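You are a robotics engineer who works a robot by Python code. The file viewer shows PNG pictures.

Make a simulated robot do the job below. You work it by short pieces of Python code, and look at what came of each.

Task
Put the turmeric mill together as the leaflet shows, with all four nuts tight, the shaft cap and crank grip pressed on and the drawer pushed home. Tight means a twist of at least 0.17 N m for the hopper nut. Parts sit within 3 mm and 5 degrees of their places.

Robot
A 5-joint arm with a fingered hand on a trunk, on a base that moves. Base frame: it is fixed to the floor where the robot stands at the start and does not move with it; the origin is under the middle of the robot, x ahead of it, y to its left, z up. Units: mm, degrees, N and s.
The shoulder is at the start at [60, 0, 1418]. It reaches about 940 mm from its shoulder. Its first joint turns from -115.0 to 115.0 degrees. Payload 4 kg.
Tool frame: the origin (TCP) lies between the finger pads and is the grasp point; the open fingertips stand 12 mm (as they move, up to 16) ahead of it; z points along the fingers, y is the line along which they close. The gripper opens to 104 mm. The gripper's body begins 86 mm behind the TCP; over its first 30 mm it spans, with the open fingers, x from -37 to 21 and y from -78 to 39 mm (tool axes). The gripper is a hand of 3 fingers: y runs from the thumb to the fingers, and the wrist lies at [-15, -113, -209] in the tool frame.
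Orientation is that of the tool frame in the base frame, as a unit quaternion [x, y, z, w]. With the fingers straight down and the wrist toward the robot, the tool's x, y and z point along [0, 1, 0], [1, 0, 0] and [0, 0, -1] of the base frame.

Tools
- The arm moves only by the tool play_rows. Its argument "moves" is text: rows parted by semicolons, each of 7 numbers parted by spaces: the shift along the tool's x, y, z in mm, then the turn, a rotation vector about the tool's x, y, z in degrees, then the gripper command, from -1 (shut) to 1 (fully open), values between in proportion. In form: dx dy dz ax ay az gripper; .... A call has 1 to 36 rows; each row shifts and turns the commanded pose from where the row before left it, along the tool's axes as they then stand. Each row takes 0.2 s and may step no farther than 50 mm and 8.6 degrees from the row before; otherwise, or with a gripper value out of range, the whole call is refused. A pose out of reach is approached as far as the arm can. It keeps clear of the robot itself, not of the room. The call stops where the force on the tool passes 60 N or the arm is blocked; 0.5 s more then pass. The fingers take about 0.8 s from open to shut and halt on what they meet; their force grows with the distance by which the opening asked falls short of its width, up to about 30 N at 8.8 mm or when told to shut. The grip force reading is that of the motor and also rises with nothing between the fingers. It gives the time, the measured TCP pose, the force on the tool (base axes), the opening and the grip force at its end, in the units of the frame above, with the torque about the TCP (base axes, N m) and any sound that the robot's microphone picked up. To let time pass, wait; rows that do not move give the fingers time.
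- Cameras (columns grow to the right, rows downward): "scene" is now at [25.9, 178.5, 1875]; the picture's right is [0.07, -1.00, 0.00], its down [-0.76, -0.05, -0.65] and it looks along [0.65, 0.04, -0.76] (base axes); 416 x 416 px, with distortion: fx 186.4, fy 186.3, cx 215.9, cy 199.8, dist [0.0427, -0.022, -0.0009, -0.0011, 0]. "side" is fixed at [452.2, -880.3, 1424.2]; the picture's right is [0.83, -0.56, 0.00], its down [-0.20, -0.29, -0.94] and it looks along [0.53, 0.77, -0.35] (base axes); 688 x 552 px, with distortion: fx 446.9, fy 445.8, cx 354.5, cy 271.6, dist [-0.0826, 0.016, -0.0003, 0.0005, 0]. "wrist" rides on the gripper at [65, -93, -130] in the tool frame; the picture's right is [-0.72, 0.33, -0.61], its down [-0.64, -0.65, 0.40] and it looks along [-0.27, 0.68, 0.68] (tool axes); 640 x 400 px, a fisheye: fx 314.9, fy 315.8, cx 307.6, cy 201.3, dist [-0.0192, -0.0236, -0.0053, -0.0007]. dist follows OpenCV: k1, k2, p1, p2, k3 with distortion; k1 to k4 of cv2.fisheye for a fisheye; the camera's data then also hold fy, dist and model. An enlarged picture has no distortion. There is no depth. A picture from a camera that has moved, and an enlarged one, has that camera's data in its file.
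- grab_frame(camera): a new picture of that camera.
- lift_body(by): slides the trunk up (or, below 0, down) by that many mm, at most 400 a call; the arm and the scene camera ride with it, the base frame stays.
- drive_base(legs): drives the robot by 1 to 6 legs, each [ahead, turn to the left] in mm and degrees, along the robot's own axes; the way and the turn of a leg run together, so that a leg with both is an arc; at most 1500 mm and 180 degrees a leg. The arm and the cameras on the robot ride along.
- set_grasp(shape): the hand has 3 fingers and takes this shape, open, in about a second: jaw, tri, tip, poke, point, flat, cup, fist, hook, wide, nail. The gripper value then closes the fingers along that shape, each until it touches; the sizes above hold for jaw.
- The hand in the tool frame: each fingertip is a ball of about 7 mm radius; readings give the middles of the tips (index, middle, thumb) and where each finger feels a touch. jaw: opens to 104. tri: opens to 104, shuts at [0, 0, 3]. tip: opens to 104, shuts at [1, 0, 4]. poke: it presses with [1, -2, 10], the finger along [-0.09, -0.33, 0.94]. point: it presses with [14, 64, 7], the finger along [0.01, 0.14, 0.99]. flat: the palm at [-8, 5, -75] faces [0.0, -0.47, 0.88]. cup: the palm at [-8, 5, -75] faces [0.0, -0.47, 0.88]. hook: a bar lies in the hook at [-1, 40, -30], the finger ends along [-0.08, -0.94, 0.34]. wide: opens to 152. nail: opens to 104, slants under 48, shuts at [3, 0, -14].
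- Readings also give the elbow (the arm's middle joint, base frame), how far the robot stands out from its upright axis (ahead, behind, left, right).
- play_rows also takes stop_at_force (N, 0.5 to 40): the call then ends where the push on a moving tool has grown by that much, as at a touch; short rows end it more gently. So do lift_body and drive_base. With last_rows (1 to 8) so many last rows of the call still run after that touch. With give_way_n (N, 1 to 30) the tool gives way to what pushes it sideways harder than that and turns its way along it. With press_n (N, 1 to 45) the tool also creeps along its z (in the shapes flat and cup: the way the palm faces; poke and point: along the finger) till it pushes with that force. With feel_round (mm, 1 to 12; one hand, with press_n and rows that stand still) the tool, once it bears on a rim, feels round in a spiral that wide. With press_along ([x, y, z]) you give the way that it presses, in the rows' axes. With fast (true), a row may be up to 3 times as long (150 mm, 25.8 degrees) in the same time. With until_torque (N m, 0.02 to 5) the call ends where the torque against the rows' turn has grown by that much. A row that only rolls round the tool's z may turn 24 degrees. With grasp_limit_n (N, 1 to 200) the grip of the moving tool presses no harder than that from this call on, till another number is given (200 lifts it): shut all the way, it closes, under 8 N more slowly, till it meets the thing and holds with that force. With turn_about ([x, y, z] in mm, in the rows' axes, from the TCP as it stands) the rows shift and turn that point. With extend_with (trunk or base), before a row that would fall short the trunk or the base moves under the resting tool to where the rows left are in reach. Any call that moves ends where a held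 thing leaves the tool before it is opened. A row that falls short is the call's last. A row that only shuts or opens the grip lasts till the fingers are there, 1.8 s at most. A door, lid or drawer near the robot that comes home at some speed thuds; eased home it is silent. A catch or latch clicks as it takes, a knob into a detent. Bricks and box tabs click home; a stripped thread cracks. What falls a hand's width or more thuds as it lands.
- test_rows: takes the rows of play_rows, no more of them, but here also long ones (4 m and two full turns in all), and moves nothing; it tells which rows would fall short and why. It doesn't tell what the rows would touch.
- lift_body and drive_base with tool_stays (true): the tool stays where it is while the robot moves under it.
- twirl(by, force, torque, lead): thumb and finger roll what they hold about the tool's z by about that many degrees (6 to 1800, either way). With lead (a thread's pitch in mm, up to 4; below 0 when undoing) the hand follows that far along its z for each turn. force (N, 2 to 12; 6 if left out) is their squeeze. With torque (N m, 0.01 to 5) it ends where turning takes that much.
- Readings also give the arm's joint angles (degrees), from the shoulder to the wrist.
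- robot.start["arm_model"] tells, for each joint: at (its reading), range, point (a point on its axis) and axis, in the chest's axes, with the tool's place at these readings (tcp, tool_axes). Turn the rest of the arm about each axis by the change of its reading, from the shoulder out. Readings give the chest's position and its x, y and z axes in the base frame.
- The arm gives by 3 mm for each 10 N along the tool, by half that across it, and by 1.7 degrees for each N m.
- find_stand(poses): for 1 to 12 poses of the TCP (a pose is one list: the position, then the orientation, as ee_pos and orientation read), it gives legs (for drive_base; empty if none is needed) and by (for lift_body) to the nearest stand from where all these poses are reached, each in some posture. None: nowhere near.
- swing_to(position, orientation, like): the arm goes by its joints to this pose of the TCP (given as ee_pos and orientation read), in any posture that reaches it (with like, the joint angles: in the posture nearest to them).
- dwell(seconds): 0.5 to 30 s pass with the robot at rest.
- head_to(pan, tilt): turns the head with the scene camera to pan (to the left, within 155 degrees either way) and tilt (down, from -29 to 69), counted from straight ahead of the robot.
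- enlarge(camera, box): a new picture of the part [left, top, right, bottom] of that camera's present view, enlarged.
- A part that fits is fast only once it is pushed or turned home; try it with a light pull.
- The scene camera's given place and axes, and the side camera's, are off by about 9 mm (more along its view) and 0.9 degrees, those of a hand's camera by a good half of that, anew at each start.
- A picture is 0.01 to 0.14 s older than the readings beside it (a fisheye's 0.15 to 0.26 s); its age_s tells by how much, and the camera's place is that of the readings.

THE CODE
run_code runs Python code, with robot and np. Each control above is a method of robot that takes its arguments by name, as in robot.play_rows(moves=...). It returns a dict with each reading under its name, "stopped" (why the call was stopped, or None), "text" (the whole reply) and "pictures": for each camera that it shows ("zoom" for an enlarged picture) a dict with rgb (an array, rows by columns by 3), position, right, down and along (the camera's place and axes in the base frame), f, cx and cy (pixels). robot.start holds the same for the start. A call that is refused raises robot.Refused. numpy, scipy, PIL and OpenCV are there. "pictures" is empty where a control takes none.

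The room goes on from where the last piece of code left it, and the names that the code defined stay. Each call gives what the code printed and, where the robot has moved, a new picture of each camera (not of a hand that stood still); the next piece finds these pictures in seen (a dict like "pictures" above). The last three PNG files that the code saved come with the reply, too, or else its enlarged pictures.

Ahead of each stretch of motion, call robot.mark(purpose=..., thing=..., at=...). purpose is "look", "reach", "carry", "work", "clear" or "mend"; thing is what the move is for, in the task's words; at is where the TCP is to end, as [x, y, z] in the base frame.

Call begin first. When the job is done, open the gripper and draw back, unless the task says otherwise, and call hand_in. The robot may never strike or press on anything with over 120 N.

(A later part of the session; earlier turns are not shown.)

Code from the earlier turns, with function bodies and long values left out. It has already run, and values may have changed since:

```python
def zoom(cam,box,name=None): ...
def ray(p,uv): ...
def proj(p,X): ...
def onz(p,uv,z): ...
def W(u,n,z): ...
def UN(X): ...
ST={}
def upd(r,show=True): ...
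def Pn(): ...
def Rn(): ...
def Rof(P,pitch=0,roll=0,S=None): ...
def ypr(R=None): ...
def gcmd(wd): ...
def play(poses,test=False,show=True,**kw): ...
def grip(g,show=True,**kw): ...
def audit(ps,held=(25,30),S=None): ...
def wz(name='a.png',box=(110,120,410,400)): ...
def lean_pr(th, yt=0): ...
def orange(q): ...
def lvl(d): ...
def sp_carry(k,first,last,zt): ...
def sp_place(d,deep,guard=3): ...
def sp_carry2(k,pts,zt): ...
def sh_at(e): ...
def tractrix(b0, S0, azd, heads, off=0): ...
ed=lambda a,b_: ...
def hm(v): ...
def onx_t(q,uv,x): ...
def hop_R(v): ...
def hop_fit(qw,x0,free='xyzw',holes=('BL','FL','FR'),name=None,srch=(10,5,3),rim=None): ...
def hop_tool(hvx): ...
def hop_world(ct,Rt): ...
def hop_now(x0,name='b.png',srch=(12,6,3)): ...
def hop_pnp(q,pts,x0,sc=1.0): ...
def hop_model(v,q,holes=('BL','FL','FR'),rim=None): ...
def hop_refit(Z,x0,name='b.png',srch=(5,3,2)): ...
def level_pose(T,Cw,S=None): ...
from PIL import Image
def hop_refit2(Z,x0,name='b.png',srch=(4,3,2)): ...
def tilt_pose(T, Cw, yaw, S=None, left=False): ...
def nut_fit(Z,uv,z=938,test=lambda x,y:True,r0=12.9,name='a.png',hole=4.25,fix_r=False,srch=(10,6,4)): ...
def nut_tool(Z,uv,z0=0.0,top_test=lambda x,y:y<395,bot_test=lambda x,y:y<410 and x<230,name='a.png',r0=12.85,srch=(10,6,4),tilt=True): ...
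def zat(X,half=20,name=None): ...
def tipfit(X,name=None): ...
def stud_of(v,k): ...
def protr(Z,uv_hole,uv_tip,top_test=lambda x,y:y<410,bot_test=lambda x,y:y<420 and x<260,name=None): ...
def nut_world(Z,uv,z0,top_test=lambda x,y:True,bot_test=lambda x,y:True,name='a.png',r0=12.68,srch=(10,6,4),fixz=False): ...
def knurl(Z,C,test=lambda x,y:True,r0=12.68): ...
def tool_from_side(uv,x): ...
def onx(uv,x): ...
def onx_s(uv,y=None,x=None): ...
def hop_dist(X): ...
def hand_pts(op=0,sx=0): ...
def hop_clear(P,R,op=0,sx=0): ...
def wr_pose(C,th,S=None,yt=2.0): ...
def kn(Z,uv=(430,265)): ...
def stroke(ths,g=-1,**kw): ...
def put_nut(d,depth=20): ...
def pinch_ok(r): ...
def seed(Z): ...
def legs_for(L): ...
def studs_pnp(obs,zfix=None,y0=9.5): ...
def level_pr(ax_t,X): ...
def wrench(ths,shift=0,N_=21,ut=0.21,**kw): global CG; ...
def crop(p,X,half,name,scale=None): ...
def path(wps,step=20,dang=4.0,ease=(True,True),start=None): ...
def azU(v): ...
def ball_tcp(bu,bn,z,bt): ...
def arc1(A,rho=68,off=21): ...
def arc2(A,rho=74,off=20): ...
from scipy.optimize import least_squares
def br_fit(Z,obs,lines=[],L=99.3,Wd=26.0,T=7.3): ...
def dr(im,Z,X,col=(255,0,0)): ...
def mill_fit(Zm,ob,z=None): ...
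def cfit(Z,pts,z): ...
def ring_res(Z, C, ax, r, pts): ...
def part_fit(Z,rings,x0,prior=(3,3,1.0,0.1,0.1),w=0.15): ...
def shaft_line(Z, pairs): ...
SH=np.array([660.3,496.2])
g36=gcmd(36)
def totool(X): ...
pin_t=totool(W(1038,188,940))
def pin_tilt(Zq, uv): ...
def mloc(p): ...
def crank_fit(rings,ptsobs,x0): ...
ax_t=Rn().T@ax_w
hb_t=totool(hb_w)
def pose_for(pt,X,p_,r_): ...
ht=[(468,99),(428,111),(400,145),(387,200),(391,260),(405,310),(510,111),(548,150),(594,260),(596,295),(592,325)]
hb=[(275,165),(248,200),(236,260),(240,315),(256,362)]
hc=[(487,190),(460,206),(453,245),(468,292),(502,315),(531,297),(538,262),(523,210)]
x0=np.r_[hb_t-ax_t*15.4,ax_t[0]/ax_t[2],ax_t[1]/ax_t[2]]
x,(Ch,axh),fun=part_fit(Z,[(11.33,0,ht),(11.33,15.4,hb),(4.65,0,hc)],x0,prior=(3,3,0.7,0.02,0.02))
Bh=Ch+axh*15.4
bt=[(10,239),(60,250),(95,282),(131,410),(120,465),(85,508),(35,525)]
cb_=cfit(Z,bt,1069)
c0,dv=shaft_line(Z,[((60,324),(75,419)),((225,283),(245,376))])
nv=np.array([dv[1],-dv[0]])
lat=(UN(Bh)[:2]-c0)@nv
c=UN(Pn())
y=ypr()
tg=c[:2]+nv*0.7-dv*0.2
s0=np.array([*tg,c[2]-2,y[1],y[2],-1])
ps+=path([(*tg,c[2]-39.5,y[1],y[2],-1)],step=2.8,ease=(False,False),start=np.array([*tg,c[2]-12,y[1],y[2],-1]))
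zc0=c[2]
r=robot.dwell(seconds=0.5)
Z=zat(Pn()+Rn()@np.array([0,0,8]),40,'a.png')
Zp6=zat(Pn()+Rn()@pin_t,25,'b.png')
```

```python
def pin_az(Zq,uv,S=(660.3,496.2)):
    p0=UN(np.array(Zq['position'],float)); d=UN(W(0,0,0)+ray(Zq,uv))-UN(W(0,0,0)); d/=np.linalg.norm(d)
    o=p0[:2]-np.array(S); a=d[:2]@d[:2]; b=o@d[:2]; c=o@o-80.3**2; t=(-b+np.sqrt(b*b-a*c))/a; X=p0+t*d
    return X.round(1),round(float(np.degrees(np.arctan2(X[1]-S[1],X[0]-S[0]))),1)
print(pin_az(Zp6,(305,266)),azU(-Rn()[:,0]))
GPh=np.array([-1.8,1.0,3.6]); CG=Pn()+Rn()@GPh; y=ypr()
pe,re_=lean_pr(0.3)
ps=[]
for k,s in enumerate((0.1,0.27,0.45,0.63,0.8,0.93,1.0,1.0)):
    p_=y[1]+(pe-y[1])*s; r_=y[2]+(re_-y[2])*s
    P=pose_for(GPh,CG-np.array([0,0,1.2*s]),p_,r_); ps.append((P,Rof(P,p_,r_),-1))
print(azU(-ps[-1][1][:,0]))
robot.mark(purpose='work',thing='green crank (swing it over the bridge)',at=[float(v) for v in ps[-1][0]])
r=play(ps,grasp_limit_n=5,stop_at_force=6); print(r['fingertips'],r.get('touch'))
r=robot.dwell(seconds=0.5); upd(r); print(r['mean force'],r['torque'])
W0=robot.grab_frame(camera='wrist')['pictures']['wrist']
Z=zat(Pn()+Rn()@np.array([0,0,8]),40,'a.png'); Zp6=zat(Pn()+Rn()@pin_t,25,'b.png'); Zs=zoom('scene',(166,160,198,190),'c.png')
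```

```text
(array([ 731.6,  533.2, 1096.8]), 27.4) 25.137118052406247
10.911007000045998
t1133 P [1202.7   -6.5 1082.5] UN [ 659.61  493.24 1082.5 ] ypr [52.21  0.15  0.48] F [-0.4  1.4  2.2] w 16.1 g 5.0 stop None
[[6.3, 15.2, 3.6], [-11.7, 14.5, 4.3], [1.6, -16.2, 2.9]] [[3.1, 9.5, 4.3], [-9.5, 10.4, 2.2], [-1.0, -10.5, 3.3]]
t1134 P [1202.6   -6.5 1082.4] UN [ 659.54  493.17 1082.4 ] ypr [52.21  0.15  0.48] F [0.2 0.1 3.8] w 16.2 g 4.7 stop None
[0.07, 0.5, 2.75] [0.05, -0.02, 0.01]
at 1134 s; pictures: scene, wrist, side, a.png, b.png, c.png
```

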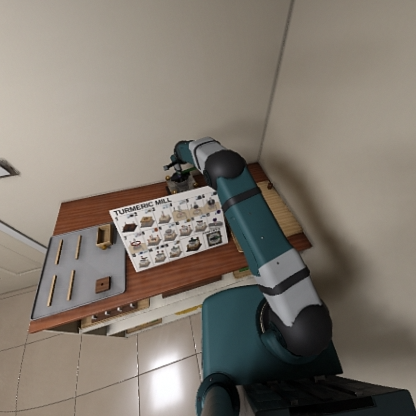

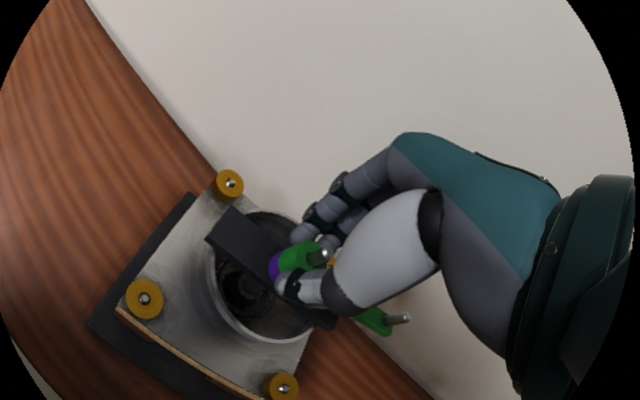

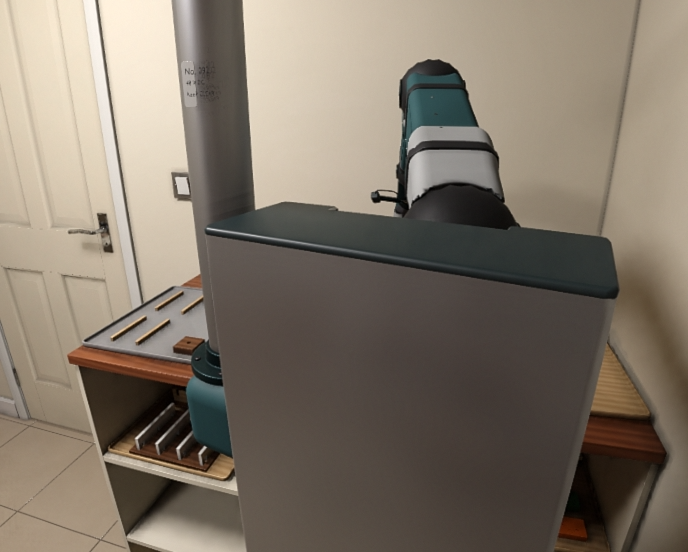

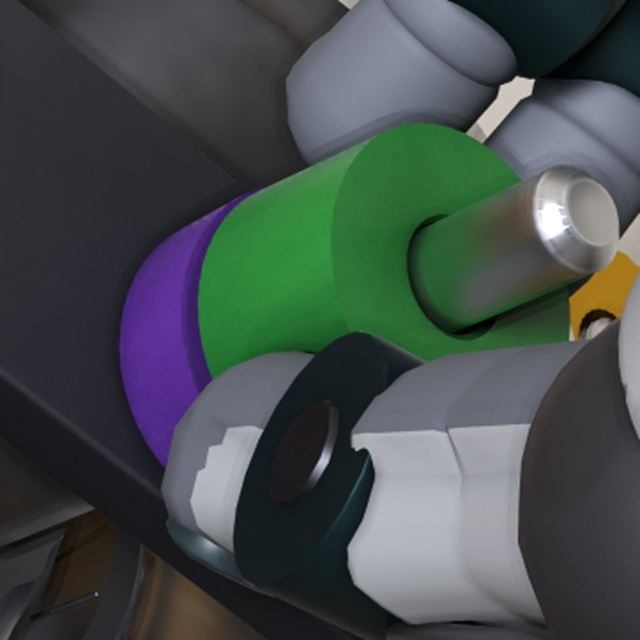

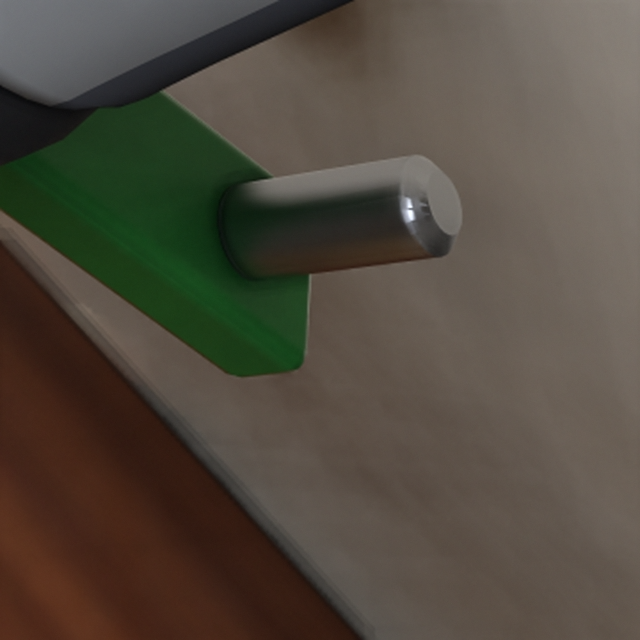

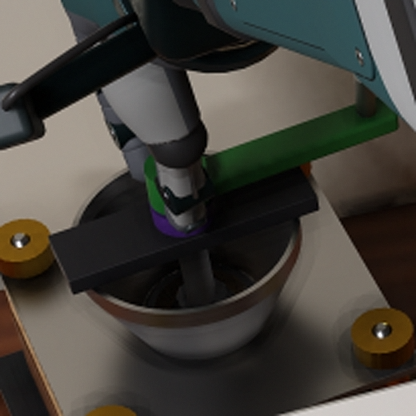

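```python
Zm=wz('a.png',(100,155,345,400))
Sx=UN(onz(Z,(590,213),1100.5))[:2]; print('shaft',Sx)
print(pin_az(Zp6,(441,201),Sx))
```

```text
shaft [662.36 496.73]
(array([ 739.7,  518.2, 1092.6]), 15.5)
at 1134 s; pictures: a.png
```

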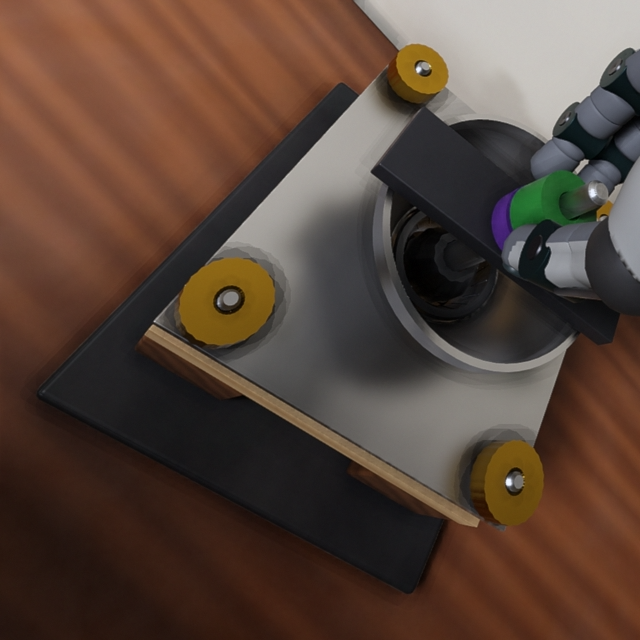

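```python
def az2(Zq,a,b,z):
    A=UN(onz(Zq,a,z));B=UN(onz(Zq,b,z)); return round(float(np.degrees(np.arctan2(*(B-A)[[1,0]]))),1),round(float(np.linalg.norm(B-A)),1)
print('studs FL-FR',az2(Zm,(231,298),(517,482),1022.6),'FL-BL',az2(Zm,(231,298),(424,68),1022.6),'bridge',az2(Zm,(371,171),(597,344),1052.7),'plate edge',az2(Zm,(155,323),(479,520),1006.7))
CG=Pn()+Rn()@GPh; y=ypr()
pe,re_=lean_pr(4.6)
ps=[]
for k,s in enumerate((0.25,0.6,0.9,1.0,1.0)):
    p_=y[1]+(pe-y[1])*s; r_=y[2]+(re_-y[2])*s
    P=pose_for(GPh,CG+np.array([0,0,0.4*s]),p_,r_); ps.append((P,Rof(P,p_,r_),-1))
r=play(ps,grasp_limit_n=6,stop_at_force=6); print(r['fingertips'],r.get('touch'))
r=robot.dwell(seconds=0.5); upd(r); print(r['mean force'],r['torque'])
W0=robot.grab_frame(camera='wrist')['pictures']['wrist']
Z=zat(Pn()+Rn()@np.array([0,0,8]),40,'a.png'); Zp6=zat(Pn()+Rn()@pin_t,25,'b.png'); Zs=zoom('scene',(166,160,198,190),'c.png')
```

```text
studs FL-FR (9.8, 111.2) FL-BL (99.9, 109.8) bridge (9.8, 98.2) plate edge (9.7, 123.0)
t1135 P [1202.8   -6.8 1082.3] UN [ 659.9   493.12 1082.3 ] ypr [51.95  0.28  7.39] F [-0.3  0.1  2.4] w 16.2 g 5.8 stop None
[[5.8, 14.5, 4.3], [-11.7, 14.5, 4.3], [0.5, -16.5, 3.3]] [[4.6, 9.6, 4.8], [-10.4, 10.4, 3.6], [-2.3, -10.5, 3.3]]
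t1136 P [1202.8   -6.7 1082.3] UN [ 659.82  493.19 1082.3 ] ypr [51.91  0.32  7.21] F [ 0.5 -0.2  2.4] w 16.2 g 6.0 stop None
[0.15, 0.2, 1.87] [0.01, -0.04, 0.03]
at 1136 s; pictures: scene, wrist, side, a.png, b.png, c.png
```

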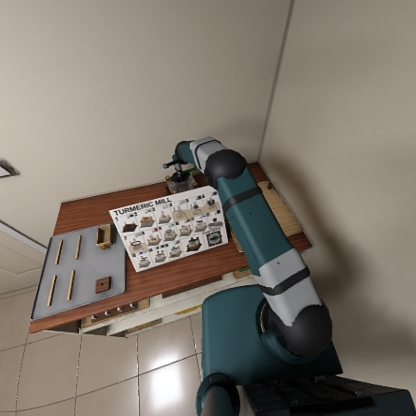

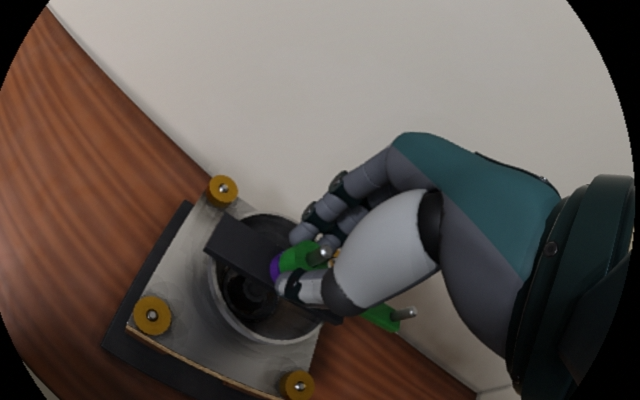

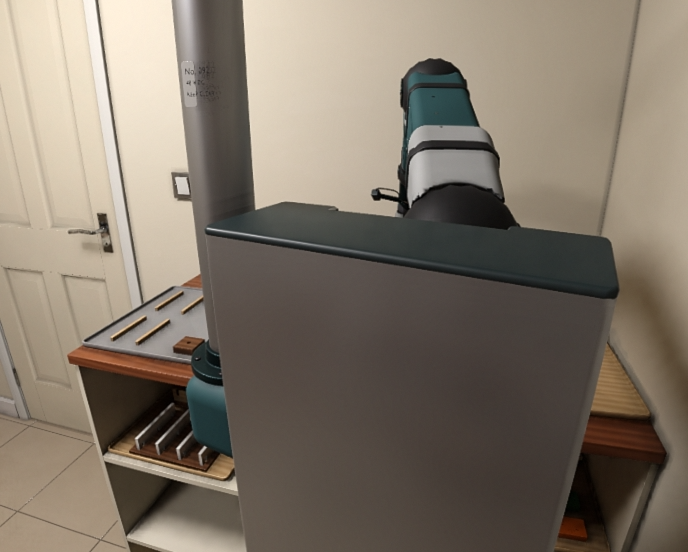

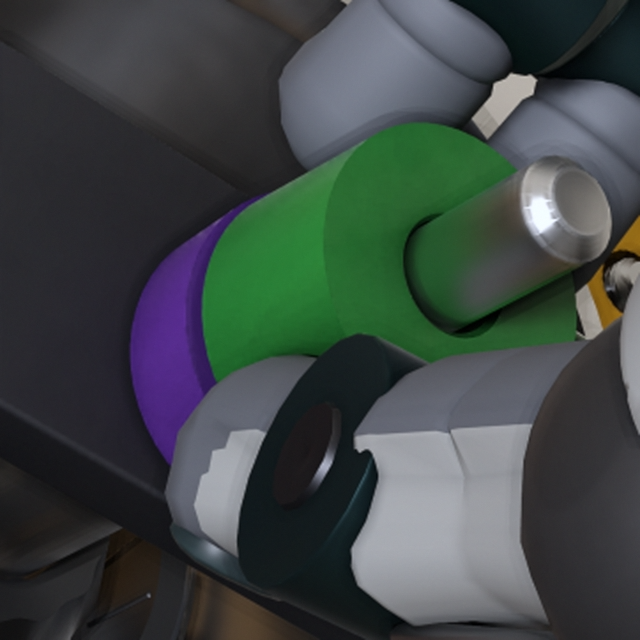

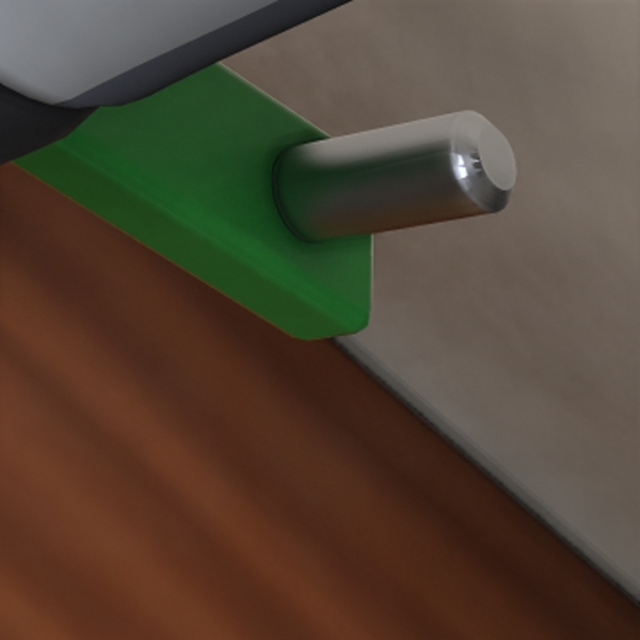

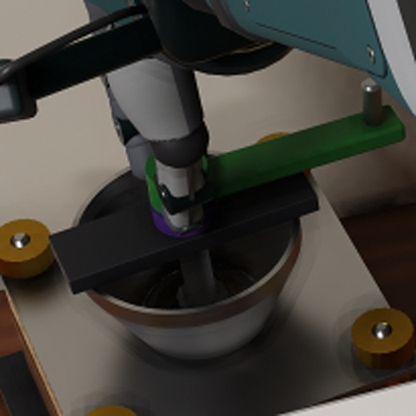

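```python
Sx=UN(onz(Z,(580,201),1100.5))[:2]; print('shaft',Sx,pin_az(Zp6,(494,155),Sx))
c=UN(Pn()); y=ypr(); g34=gcmd(34)
robot.mark(purpose='clear',thing='green crank',at=[float(v) for v in W(705,497,1125)])
r=grip(g34)
tP=ball_tcp(931.2,114.4,960,(2.0,0.0))
wps=[(c[0],c[1]+1,1096,y[1],y[2],g34),(c[0]+5,c[1]+2,1112,0,y[2]*0.7,g36),(705,497,1126,0,2,g36),(800,478,1122,0,0,g36),(905,435,1098,0,0,g36),(960,335,1052,0,0,g36),(955,215,1005,0,0,g36),(tP[0]+2,tP[1]+16,975,0,0,g36),(tP[0],tP[1],960,0,0,g36)]
ps=path(wps[:2],step=12,ease=(True,False))+path(wps[2:],step=30,ease=(False,True),start=np.array(wps[1]))
print(len(ps)); ok=audit(ps,held=(25,13))
if ok:
    robot.mark(purpose='reach',thing='blue washer',at=[float(v) for v in W(tP[0],tP[1],918)])
    r=play(ps+[ps[-1]])
    r=robot.set_grasp(shape='nail'); upd(r); ST['g']=1; print(r['fingertips'])
    g31=gcmd(32)
    ps=path([(tP[0],tP[1],937,0,0,g31)],step=5,ease=(False,True))
    ps=[(p,R_,g31) for p,R_,g in ps]
    r=play(ps[:1]*2+ps+[ps[-1]]*2) if False else None
    # narrow the pinch first: open, the tips stand 12 mm ahead of the TCP
    ps=[(W(tP[0],tP[1],z),Rof(W(tP[0],tP[1],z),0,0),g31) for z in (957,953,949,945,940,936,934,934,934)]
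    r=play(ps,stop_at_force=4); print(r['fingertips'])
    W0=robot.grab_frame(camera='wrist')['pictures']['wrist']
    Z=zat(W(931.2,114.4,932),40,'a.png')
    Zs=zoom('scene',(166,160,198,190),'c.png')
```

```text
shaft [661.69 495.67] (array([ 740.2,  512.4, 1091.7]), 12.0)
t1137 P [1204.2   -5.7 1080.7] UN [ 659.99  494.9  1080.7 ] ypr [51.91  0.32  7.21] F [-0.1 -0.1  0.7] w 33.6 g 0.1 stop None
tips [[5.1, 24.6, 4.0], [-11.5, 23.6, 4.2], [-0.1, -24.3, 3.4]] touch None
26
rows 26 leaflet gap 44 cam at [ 953.11  367.49 1066.17] D 282..628 wall 36
t1143 P [1097.7 -461.   957.5] UN [933.36 115.55 957.5 ] ypr [20.39 -0.57  0.03] F [0.2 0.6 0.5] w 35.7 g 0.0 stop None
t1144 P [1097.7 -461.   957.5] UN [933.36 115.55 957.5 ] ypr [20.39 -0.57  0.03] F [-0.2  0.2  0.7] w 91.6 g 0.0 stop None
[[0.3, 58.5, 1.8], [-8.9, -3.9, -43.3], [0.4, -59.0, 2.3]]
t1146 P [1094.7 -462.2  933.4] UN [932.3 112.5 933.4] ypr [20.54  0.19  0.22] F [-0.2 -0.2 -0.1] w 32.6 g 0.0 stop None
[[2.4, 22.6, -13.8], [-8.5, -3.1, -47.4], [1.7, -23.8, -15.2]]
at 1146 s; pictures: scene, wrist, side, a.png, c.png
```

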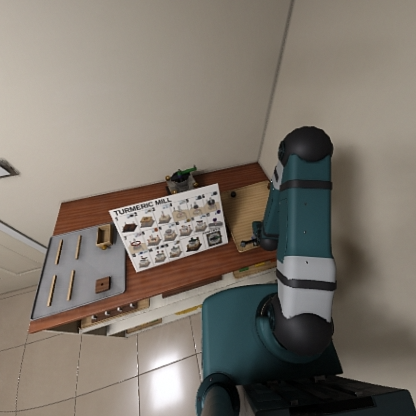

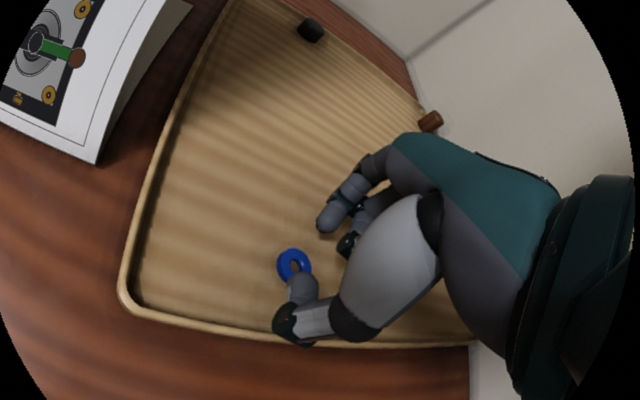

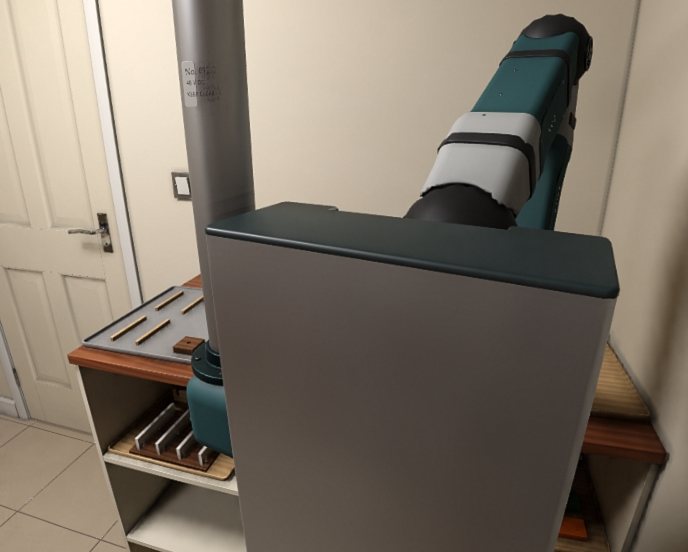

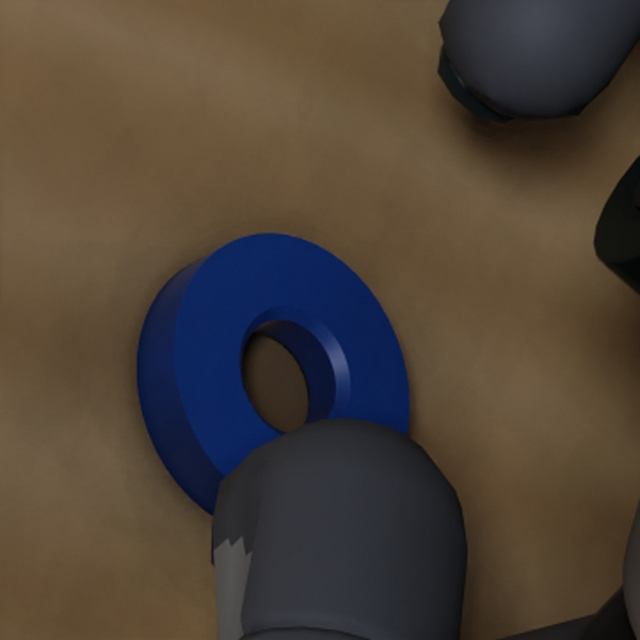

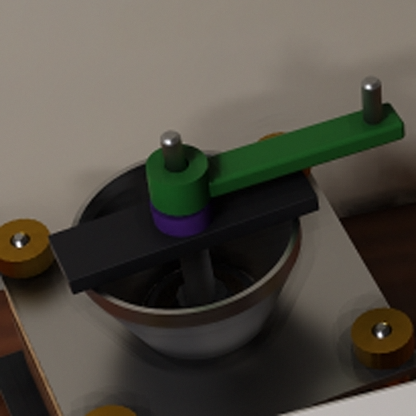

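```python
wt=[(270,233),(222,245),(190,282),(175,340),(178,400),(200,452),(325,251),(375,298),(402,355),(410,410)]
wb=[(170,282),(147,318),(137,370),(146,425),(175,478),(208,511)]
for z in (928.5,929.5,930.5): print(z,cfit(Z,wt,z))
print('bottom',cfit(Z,wb,924.7))
def on_x(Zq,uv,x=2.0):
    p0=totool(np.array(Zq['position'],float)); d=Rn().T@ray(Zq,uv); t=(x-p0[0])/d[0]; return (p0+t*d).round(1)
Zt=wz('a.png',(255,255,355,355))
print(totool(np.array(Zt['position'],float)))
print([UN(onz(W0,uv,934)).round(1) for uv in [(240,328),(360,343)]])
```

```text
928.5 (array([931.9 , 110.21,  10.51]), 0.09)
929.5 (array([931.2 , 109.73,  10.43]), 0.09)
930.5 (array([930.51, 109.26,  10.36]), 0.09)
bottom (array([931.09, 109.87,  10.07]), 0.03)
[  64.22  -93.93 -129.06]
[array([899.6,  69.2, 934. ]), array([975.9,  71.4, 934. ])]
at 1146 s; pictures: a.png
```

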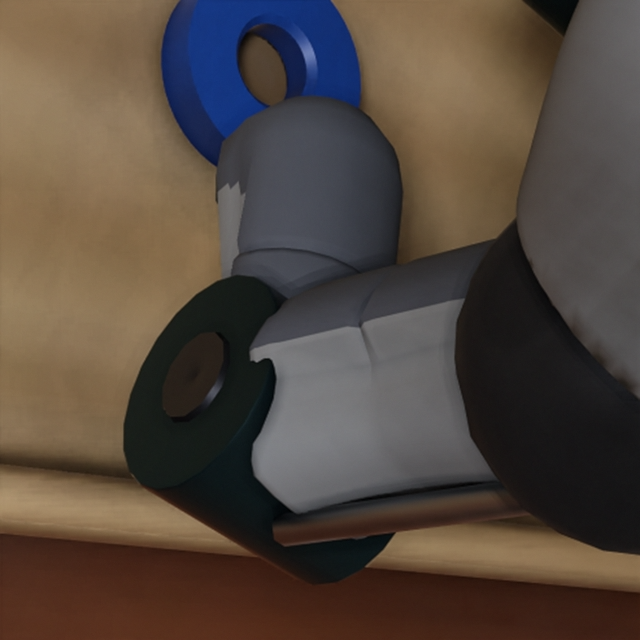

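```python
face=[(235,277),(190,300),(150,350),(126,410),(125,455),(150,487),(190,478),(240,432),(270,300)]
p0=totool(np.array(Zt['position'],float))
for xx in (9,11,13):
    X=np.array([on_x(Zt,uv,xx)[1:] for uv in face]); s=least_squares(lambda v: np.linalg.norm(X-v[:2],axis=1)-v[2],[-45,-20,10]); print(xx,s.x.round(1),s.fun.std().round(2),on_x(Zt,(195,378),xx))
    # far face with the same centre
    for x2 in (-6,-8,-10):
        print('   ',x2,[round(float(np.linalg.norm(on_x(Zt,uv,x2)[1:]-s.x[:2])),1) for uv in [(320,583),(350,573),(388,538)]])
print(on_x(Zt,(312,185),1.7))
ZT_=zoom('scene',(235,225,280,262),'c.png')
```

```text
9 [-45.5 -23.1   8.5] 0.79 [  9.  -45.5 -22.7]
    -6 [6.6, 6.7, 7.0]
    -8 [6.4, 4.9, 3.9]
    -10 [7.7, 5.0, 1.4]
11 [-47.3 -26.9   8.1] 0.75 [ 11.  -47.3 -26.6]
    -6 [6.4, 4.5, 2.9]
    -8 [8.2, 5.2, 1.3]
    -10 [10.6, 7.4, 3.9]
13 [-49.  -30.7   7.9] 0.73 [ 13.  -49.  -30.4]
    -6 [8.6, 5.7, 2.0]
    -8 [11.3, 8.1, 4.9]
    -10 [14.2, 10.9, 8.0]
[  1.7 -22.8 -14.8]
at 1146 s; pictures: c.png
```

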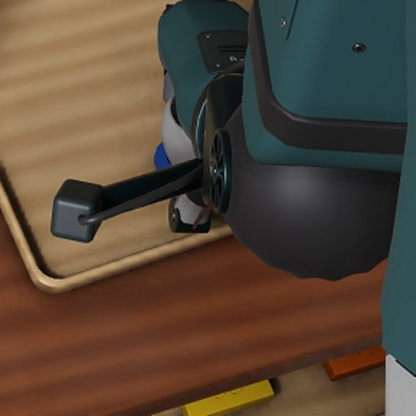

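```python
cW=np.array([931.15,109.8]); XW=W(*cW,927)
print(totool(XW))
Zi=wz('a.png',(280,200,350,310))
im=Zi['rgb'].copy()
for tp in (ST['fingertips'][0],ST['fingertips'][2]):
    C=Pn()+Rn()@np.array(tp); p0=np.array(Zi['position'],float); v=(C-p0)/np.linalg.norm(C-p0); a=np.cross(v,[0,0,1]); a/=np.linalg.norm(a); b=np.cross(v,a)
    dr(im,Zi,[C+7*(a*np.cos(t)+b*np.sin(t)) for t in np.linspace(0,2*np.pi,60)],(0,255,0))
Image.fromarray(im).save('a.png')
```

```text
[ 0.1  -2.95  6.39]
at 1146 s; pictures: a.png
```

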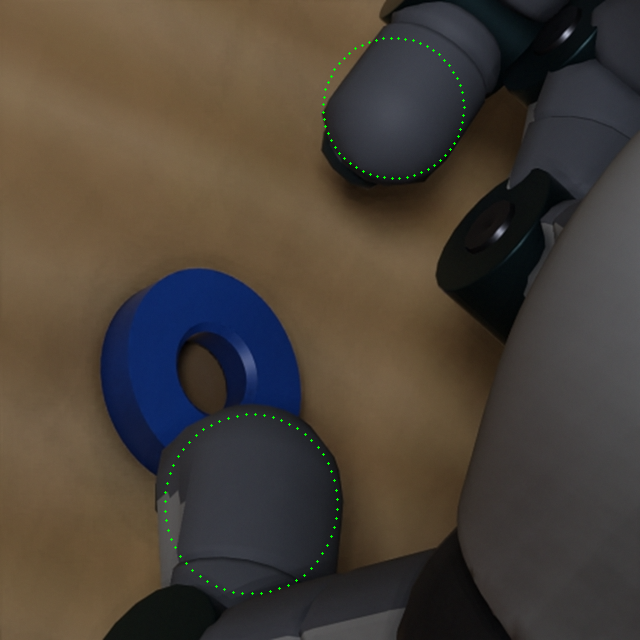

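```python
g30=gcmd(29.5)
P1=pose_for(np.array([2.1,-1.6,-7.0]),W(*cW,929.5),-1.5,0); t=UN(P1); print(t)
ps=path([(t[0],t[1],t[2]+6,-1,0,ST['g']),(*t,-1.5,0,ST['g'])],step=4)
r=play(ps,stop_at_force=3)
gg=ST['g']
r=robot.play_rows(moves='; '.join([f'0 0 0 0 0 0 {gg}']*4),press_n=3); upd(r); print(r['text'])
W0=robot.grab_frame(camera='wrist')['pictures']['wrist']
Z=wz('a.png',(255,205,385,355))
```

```text
[933.62 110.38 922.46]
t1148 P [1092.7 -464.5  923.7] UN [932.72 109.48 923.7 ] ypr [20.11 -1.26 -0.31] F [-1.   0.1 -0.4] w 32.6 g 0.0 stop None
t1149 P [1093.3 -463.3  920. ] UN [932.21 110.72 920.  ] ypr [20.24 -1.33 -0.15] F [-0.6  0.7  4. ] w 32.6 g 0.0 stop None
time_s: 1148.8
ee_pos: [1093.3, -463.3, 920.0]
orientation: [0.571, 0.821, -0.01, -0.006]
wrist_force: [-0.6, 0.7, 4.0]
mean force: [-0.08, 0.06, 0.5]
torque: [-0.06, 0.12, -0.01]
width: 32.6
grasp_force: 0.0
shape: nail
fingertips: [[2.4, 22.6, -13.8], [-9.4, -3.2, -47.8], [1.7, -23.8, -15.2]]
touch: [-, -, [-1.6, -45.1, -11.6]]
joint angles: [8.6, 50.8, 0.0, 141.0, 0.0, -47.4, 0.1]
elbow: [1029.5, -502.5, 1488.8]
joints allow a turn about the tool's z of: [0.0, 0.0]
trunk travel left (down, up): [-815.0, 175.0]
robot x, y, heading: [709.1, -626.9, 29.0]
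stands out: [484.0, 286.0, 326.0, 326.0]
chest position: [709.7, -632.2, 1301.6]
chest axes: [[0.8747, 0.4847, 0.0001], [-0.4847, 0.8747, -0.0001], [-0.0001, 0.0, 1.0]]
head pan, tilt: [-5.0, 51.9]
at 1149 s; pictures: scene, wrist, side, a.png
```

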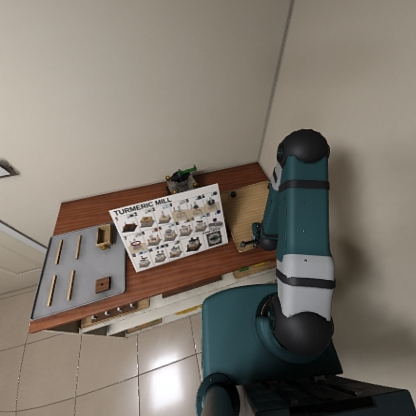

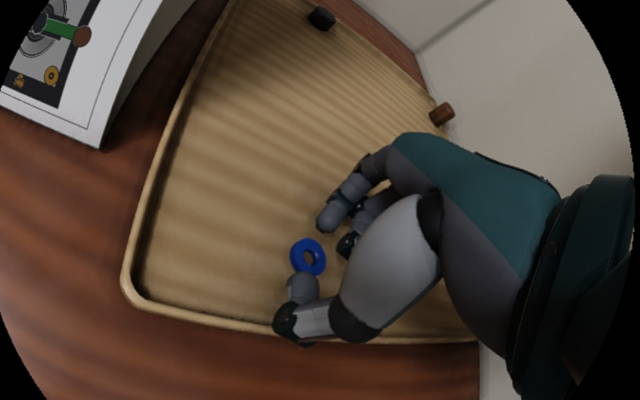

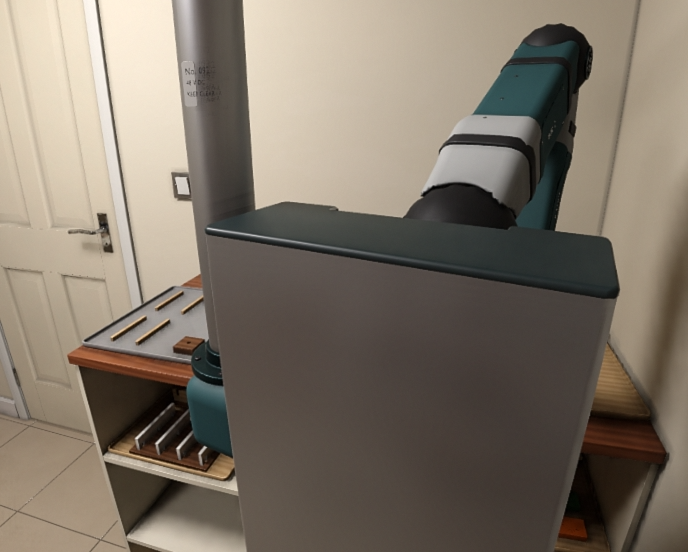

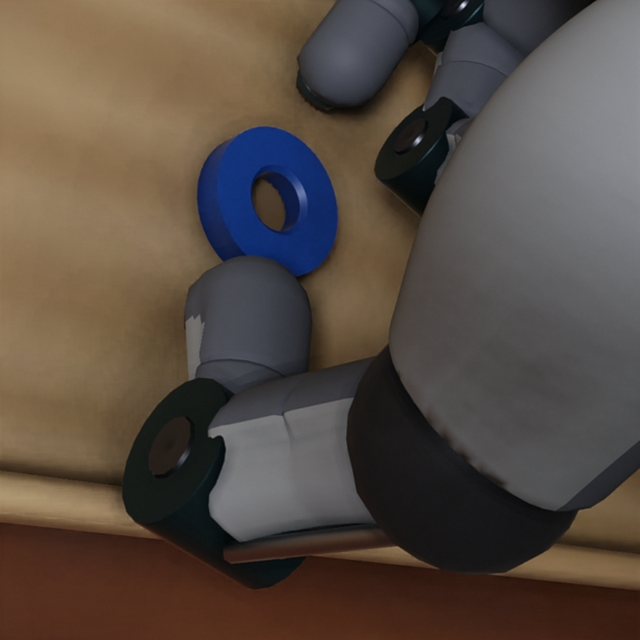

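```python
gg=ST['g']
c=UN(Pn()); y=ypr()
R=Rof(Pn(),0,0); ey=UN(W(0,0,0)+R[:,1])[:2]-UN(W(0,0,0))[:2]
ps=path([(*(c[:2]+ey*4),c[2]+0.3,-0.5,0,gg),(*(c[:2]+ey*11),c[2]-0.5,1.0,0,gg)],step=2.8,ease=(False,False))
r=play(ps)
r=robot.play_rows(moves='; '.join([f'0 0 0 0 0 0 {gg}']*4),press_n=3); upd(r); print(r['mean force'],r['fingertips'],r.get('touch'))
W0=robot.grab_frame(camera='wrist')['pictures']['wrist']
Z=wz('a.png',(255,205,385,355))
```

```text
t1150 P [1103.  -459.1  919.4] UN [935.41 120.79 919.4 ] ypr [20.47  0.92  0.13] F [-0.3 -0.7  0.2] w 32.6 g 0.1 stop None
t1151 P [1102.2 -457.1  918.3] UN [933.38 121.51 918.3 ] ypr [20.35  0.99 -0.02] F [-0.7  0.2  2.3] w 32.4 g 0.0 stop None
[-0.02, 0.09, 1.04] [[2.4, 22.6, -13.8], [-9.4, -3.2, -47.8], [1.7, -23.8, -15.2]] [[6.6, 18.7, -7.5], None, [-0.5, -25.6, -8.3]]
at 1151 s; pictures: scene, wrist, side, a.png
```

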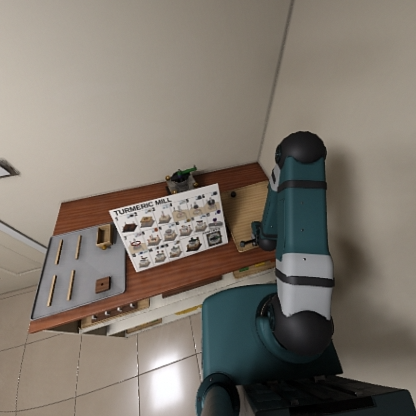

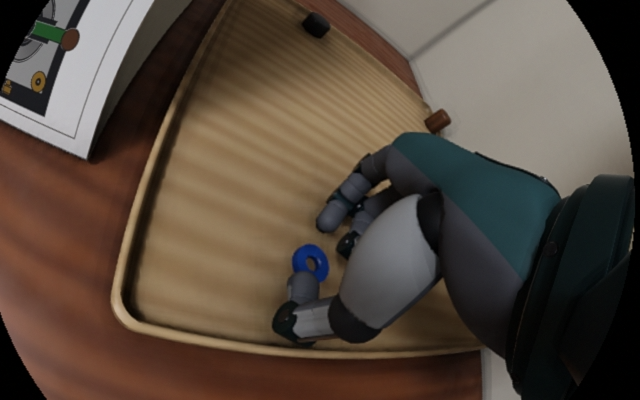

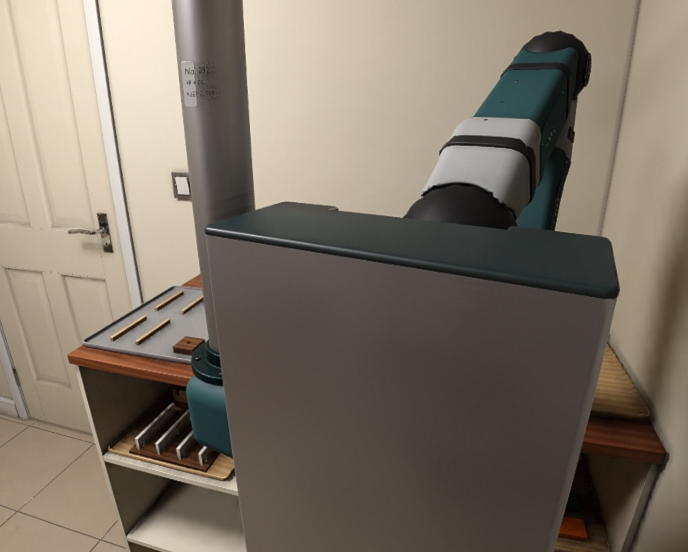

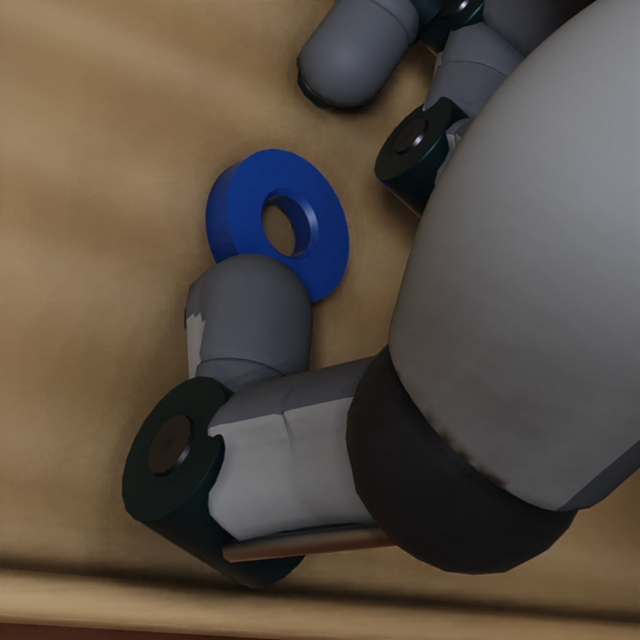

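```python
wt=[(272,149),(245,160),(230,185),(226,215),(234,248),(305,160),(335,192),(349,238),(341,278),(318,301)]
zf=Pn()[2]+7.4
cf=cfit(Z,wt,zf+4.9); print(cf,zf)
XW=W(cf[0][0],cf[0][1],zf+2.5); print(totool(XW), totool(np.array(Z['position'],float)))
im=Z['rgb'].copy()
for tp in (ST['fingertips'][0],ST['fingertips'][2]):
    C=Pn()+Rn()@np.array(tp); p0=np.array(Z['position'],float); v=(C-p0)/np.linalg.norm(C-p0); a=np.cross(v,[0,0,1]); a/=np.linalg.norm(a); b=np.cross(v,a)
    dr(im,Z,[C+7*(a*np.cos(t)+b*np.sin(t)) for t in np.linspace(0,2*np.pi,60)],(0,255,0))
dr(im,Z,[Pn()+Rn()@np.array([2.1,yy,-7.4-4.9]) for yy in np.linspace(-22,22,45)],(255,0,0))
Image.fromarray(im).save('a.png')
```

```text
(array([931.7 , 115.88,  10.23]), 0.07) 925.6999999999999
[ -0.42  -5.68 -10.  ] [  62.87  -92.54 -128.22]
at 1151 s; pictures: a.png
```

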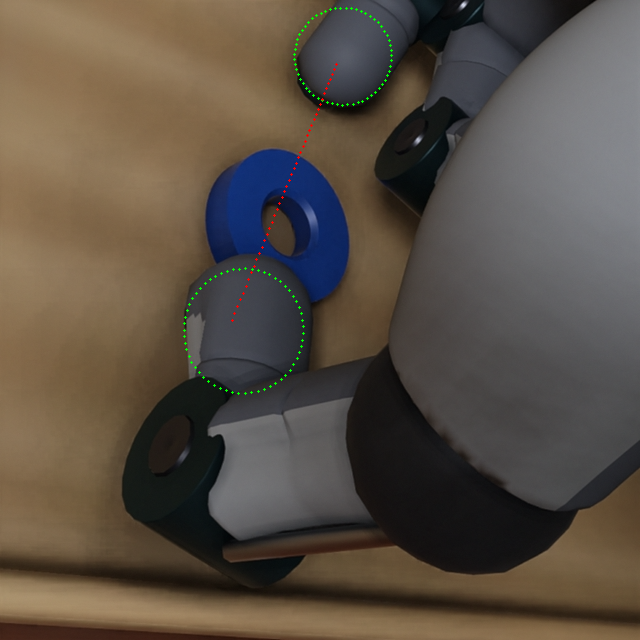

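```python
r=robot.play_rows(moves=f'-1.0 -1.2 -0.6 0 0 0 {gg}; -1.2 -0.3 0 0 0 0 {gg}'); upd(r)
r=robot.play_rows(moves=f'0 0 0 0 0 0 {gg}; 0 0 0 0 0 0 -1; 0 0 0 0 0 0 -1; 0 0 0 0 0 0 -1',press_n=3,grasp_limit_n=5); upd(r); ST['g']=-1
print(r['mean force'],r['fingertips'],r.get('touch'))
W0=robot.grab_frame(camera='wrist')['pictures']['wrist']
Z=wz('a.png',(275,205,365,305))
```

```text
t1152 P [1102.  -459.   917.9] UN [934.68 120.11 917.9 ] ypr [20.27  1.08  0.09] F [0.3 1.9 5. ] w 31.9 g 0.0 stop None
t1153 P [1102.8 -458.6  918.7] UN [934.9  120.97 918.7 ] ypr [20.55  1.02  0.24] F [1.7 1.4 2.3] w 17.8 g 2.6 stop None
[0.07, 0.05, 2.79] [[4.3, 11.1, -13.8], [-9.4, -3.2, -47.8], [2.6, -21.0, -15.4]] [[6.4, 10.0, -7.8], None, [2.3, -18.3, -9.7]]
at 1153 s; pictures: scene, wrist, side, a.png
```

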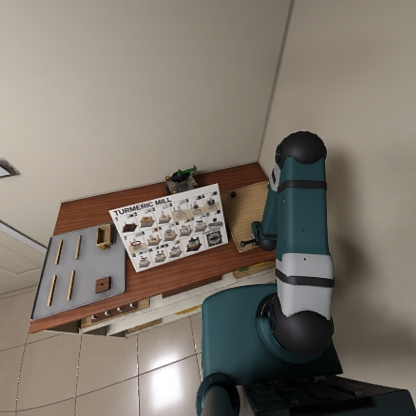

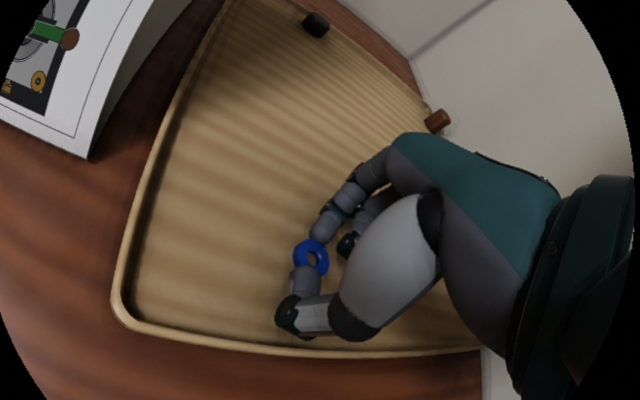

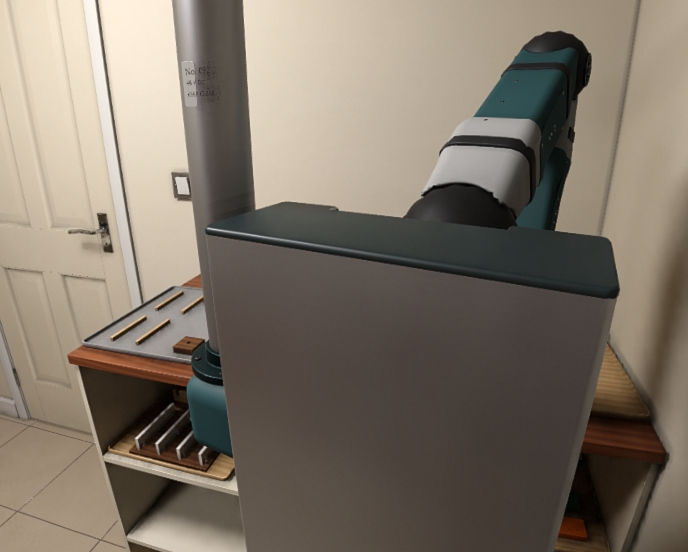

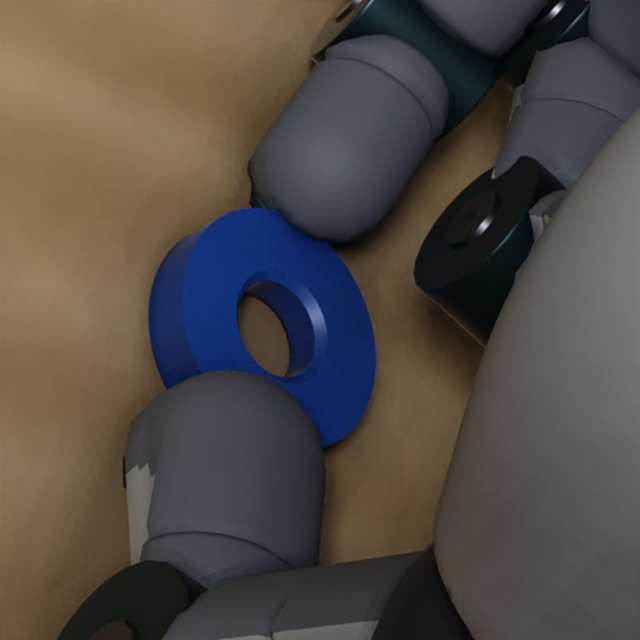

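```python
r=robot.play_rows(moves='0 0 0 0 0 0 -1; 0 0 0 0 0 0 -1',press_n=3,grasp_limit_n=5); upd(r); print(r['fingertips'],r.get('touch'))
robot.mark(purpose='carry',thing='blue washer',at=[float(v) for v in W(*SH,1078)])
r=robot.play_rows(moves='0 0 -4 0 0 0 -1; 0 0 -8 0 0 0 -1; 0 0 0 0 0 0 -1; 0 0 0 0 0 0 -1'); upd(r); print(r['fingertips'],r.get('touch'))
W0=robot.grab_frame(camera='wrist')['pictures']['wrist']
Z=wz('a.png',(275,205,365,305))
```

```text
t1154 P [1101.  -458.2  918.1] UN [933.42 119.88 918.1 ] ypr [20.55  1.02  0.24] F [-0.6 -0.9  4. ] w 16.4 g 5.0 stop None
[[2.9, 12.2, -13.2], [-8.4, -3.5, -53.6], [2.1, -18.6, -15.8]] [[1.1, 8.0, -9.3], None, [0.8, -13.0, -10.3]]
t1155 P [1101.2 -458.8  929.4] UN [934.   119.63 929.4 ] ypr [20.55  1.02  0.24] F [0.1 0.2 0.6] w 16.0 g 5.2 stop None
[[2.9, 12.2, -13.2], [-8.8, -1.7, -57.3], [2.1, -18.6, -15.8]] [[-1.0, 7.5, -9.0], None, [0.8, -13.2, -9.6]]
at 1155 s; pictures: scene, wrist, side, a.png
```

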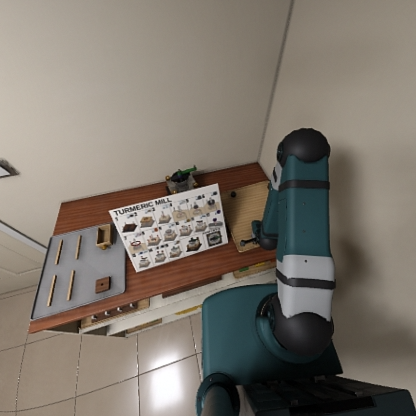

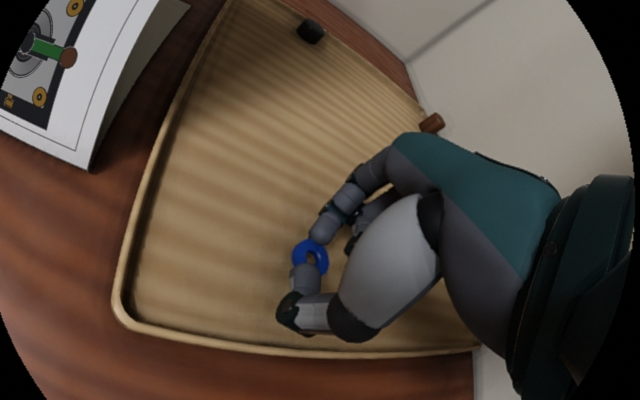

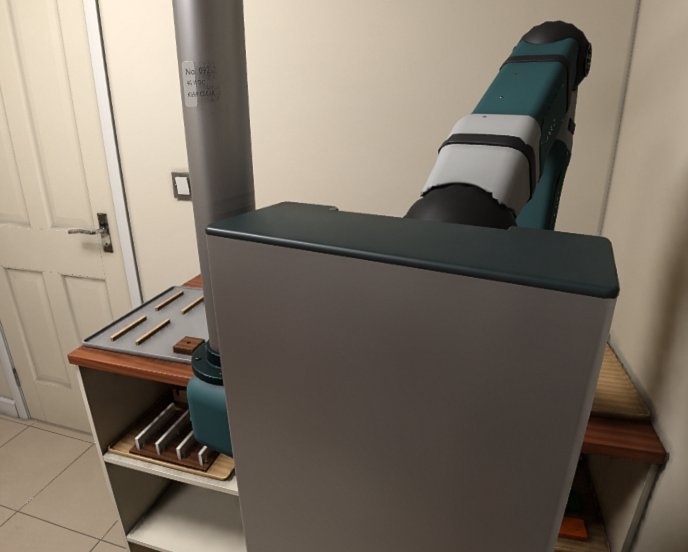

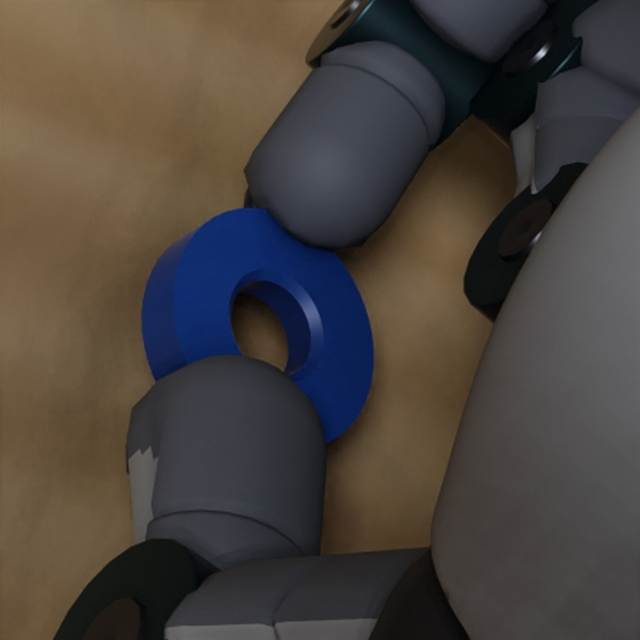

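```python
ZW0=Z
c=UN(Pn())
tS=UN(pose_for(np.array([1.0,-2.7,-7.4]),W(660.3,496.0,1109),1.0,0)); print(tS)
ps0=path([(c[0]+1,c[1]+3,945,1,0,-1),(c[0]+4,c[1]+18,962,1,0,-1)],step=10,ease=(True,False))
wps=[(950,215,1000,1,0,-1),(957,338,1050,1,0,-1),(900,440,1095,1,0,-1),(785,484,1113,1,0,-1),(tS[0]+35,tS[1]-2,1109,1,0,-1),(*tS,1,0,-1)]
ps=ps0+path(wps,step=22.5,ease=(False,True),start=np.array([c[0]+4,c[1]+18,962,1,0,-1]))
print(len(ps)); ok=audit(ps,held=(25,5))
if ok and len(ps)<=35:
    r=play(ps+[ps[-1]]); print(r['fingertips'],r.get('touch'))
    r=robot.dwell(seconds=0.5); upd(r)
    W0=robot.grab_frame(camera='wrist')['pictures']['wrist']
    Z=wz('a.png',(260,215,350,305)); Zs=zoom('scene',(170,160,190,182),'c.png')
```

```text
[ 660.73  498.97 1101.65]
33
rows 33 leaflet gap 40 cam at [ 948.18  375.24 1066.26] D 294..630 wall 36
t1162 P [1205.2   -3.1 1104.1] UN [ 658.69  497.36 1104.1 ] ypr [52.26  0.98 -0.05] F [-0.1  0.  -0.4] w 15.9 g 5.1 stop None
[[2.9, 12.2, -13.2], [-8.8, -1.7, -57.3], [2.1, -18.6, -15.8]] [[-0.6, 7.0, -8.6], None, [-0.9, -13.1, -9.1]]
t1162 P [1204.7   -3.  1104. ] UN [ 658.28  497.05 1104.  ] ypr [52.26  0.98 -0.05] F [ 0.   0.  -0.6] w 15.9 g 5.0 stop None
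at 1162 s; pictures: scene, wrist, side, a.png, c.png
```

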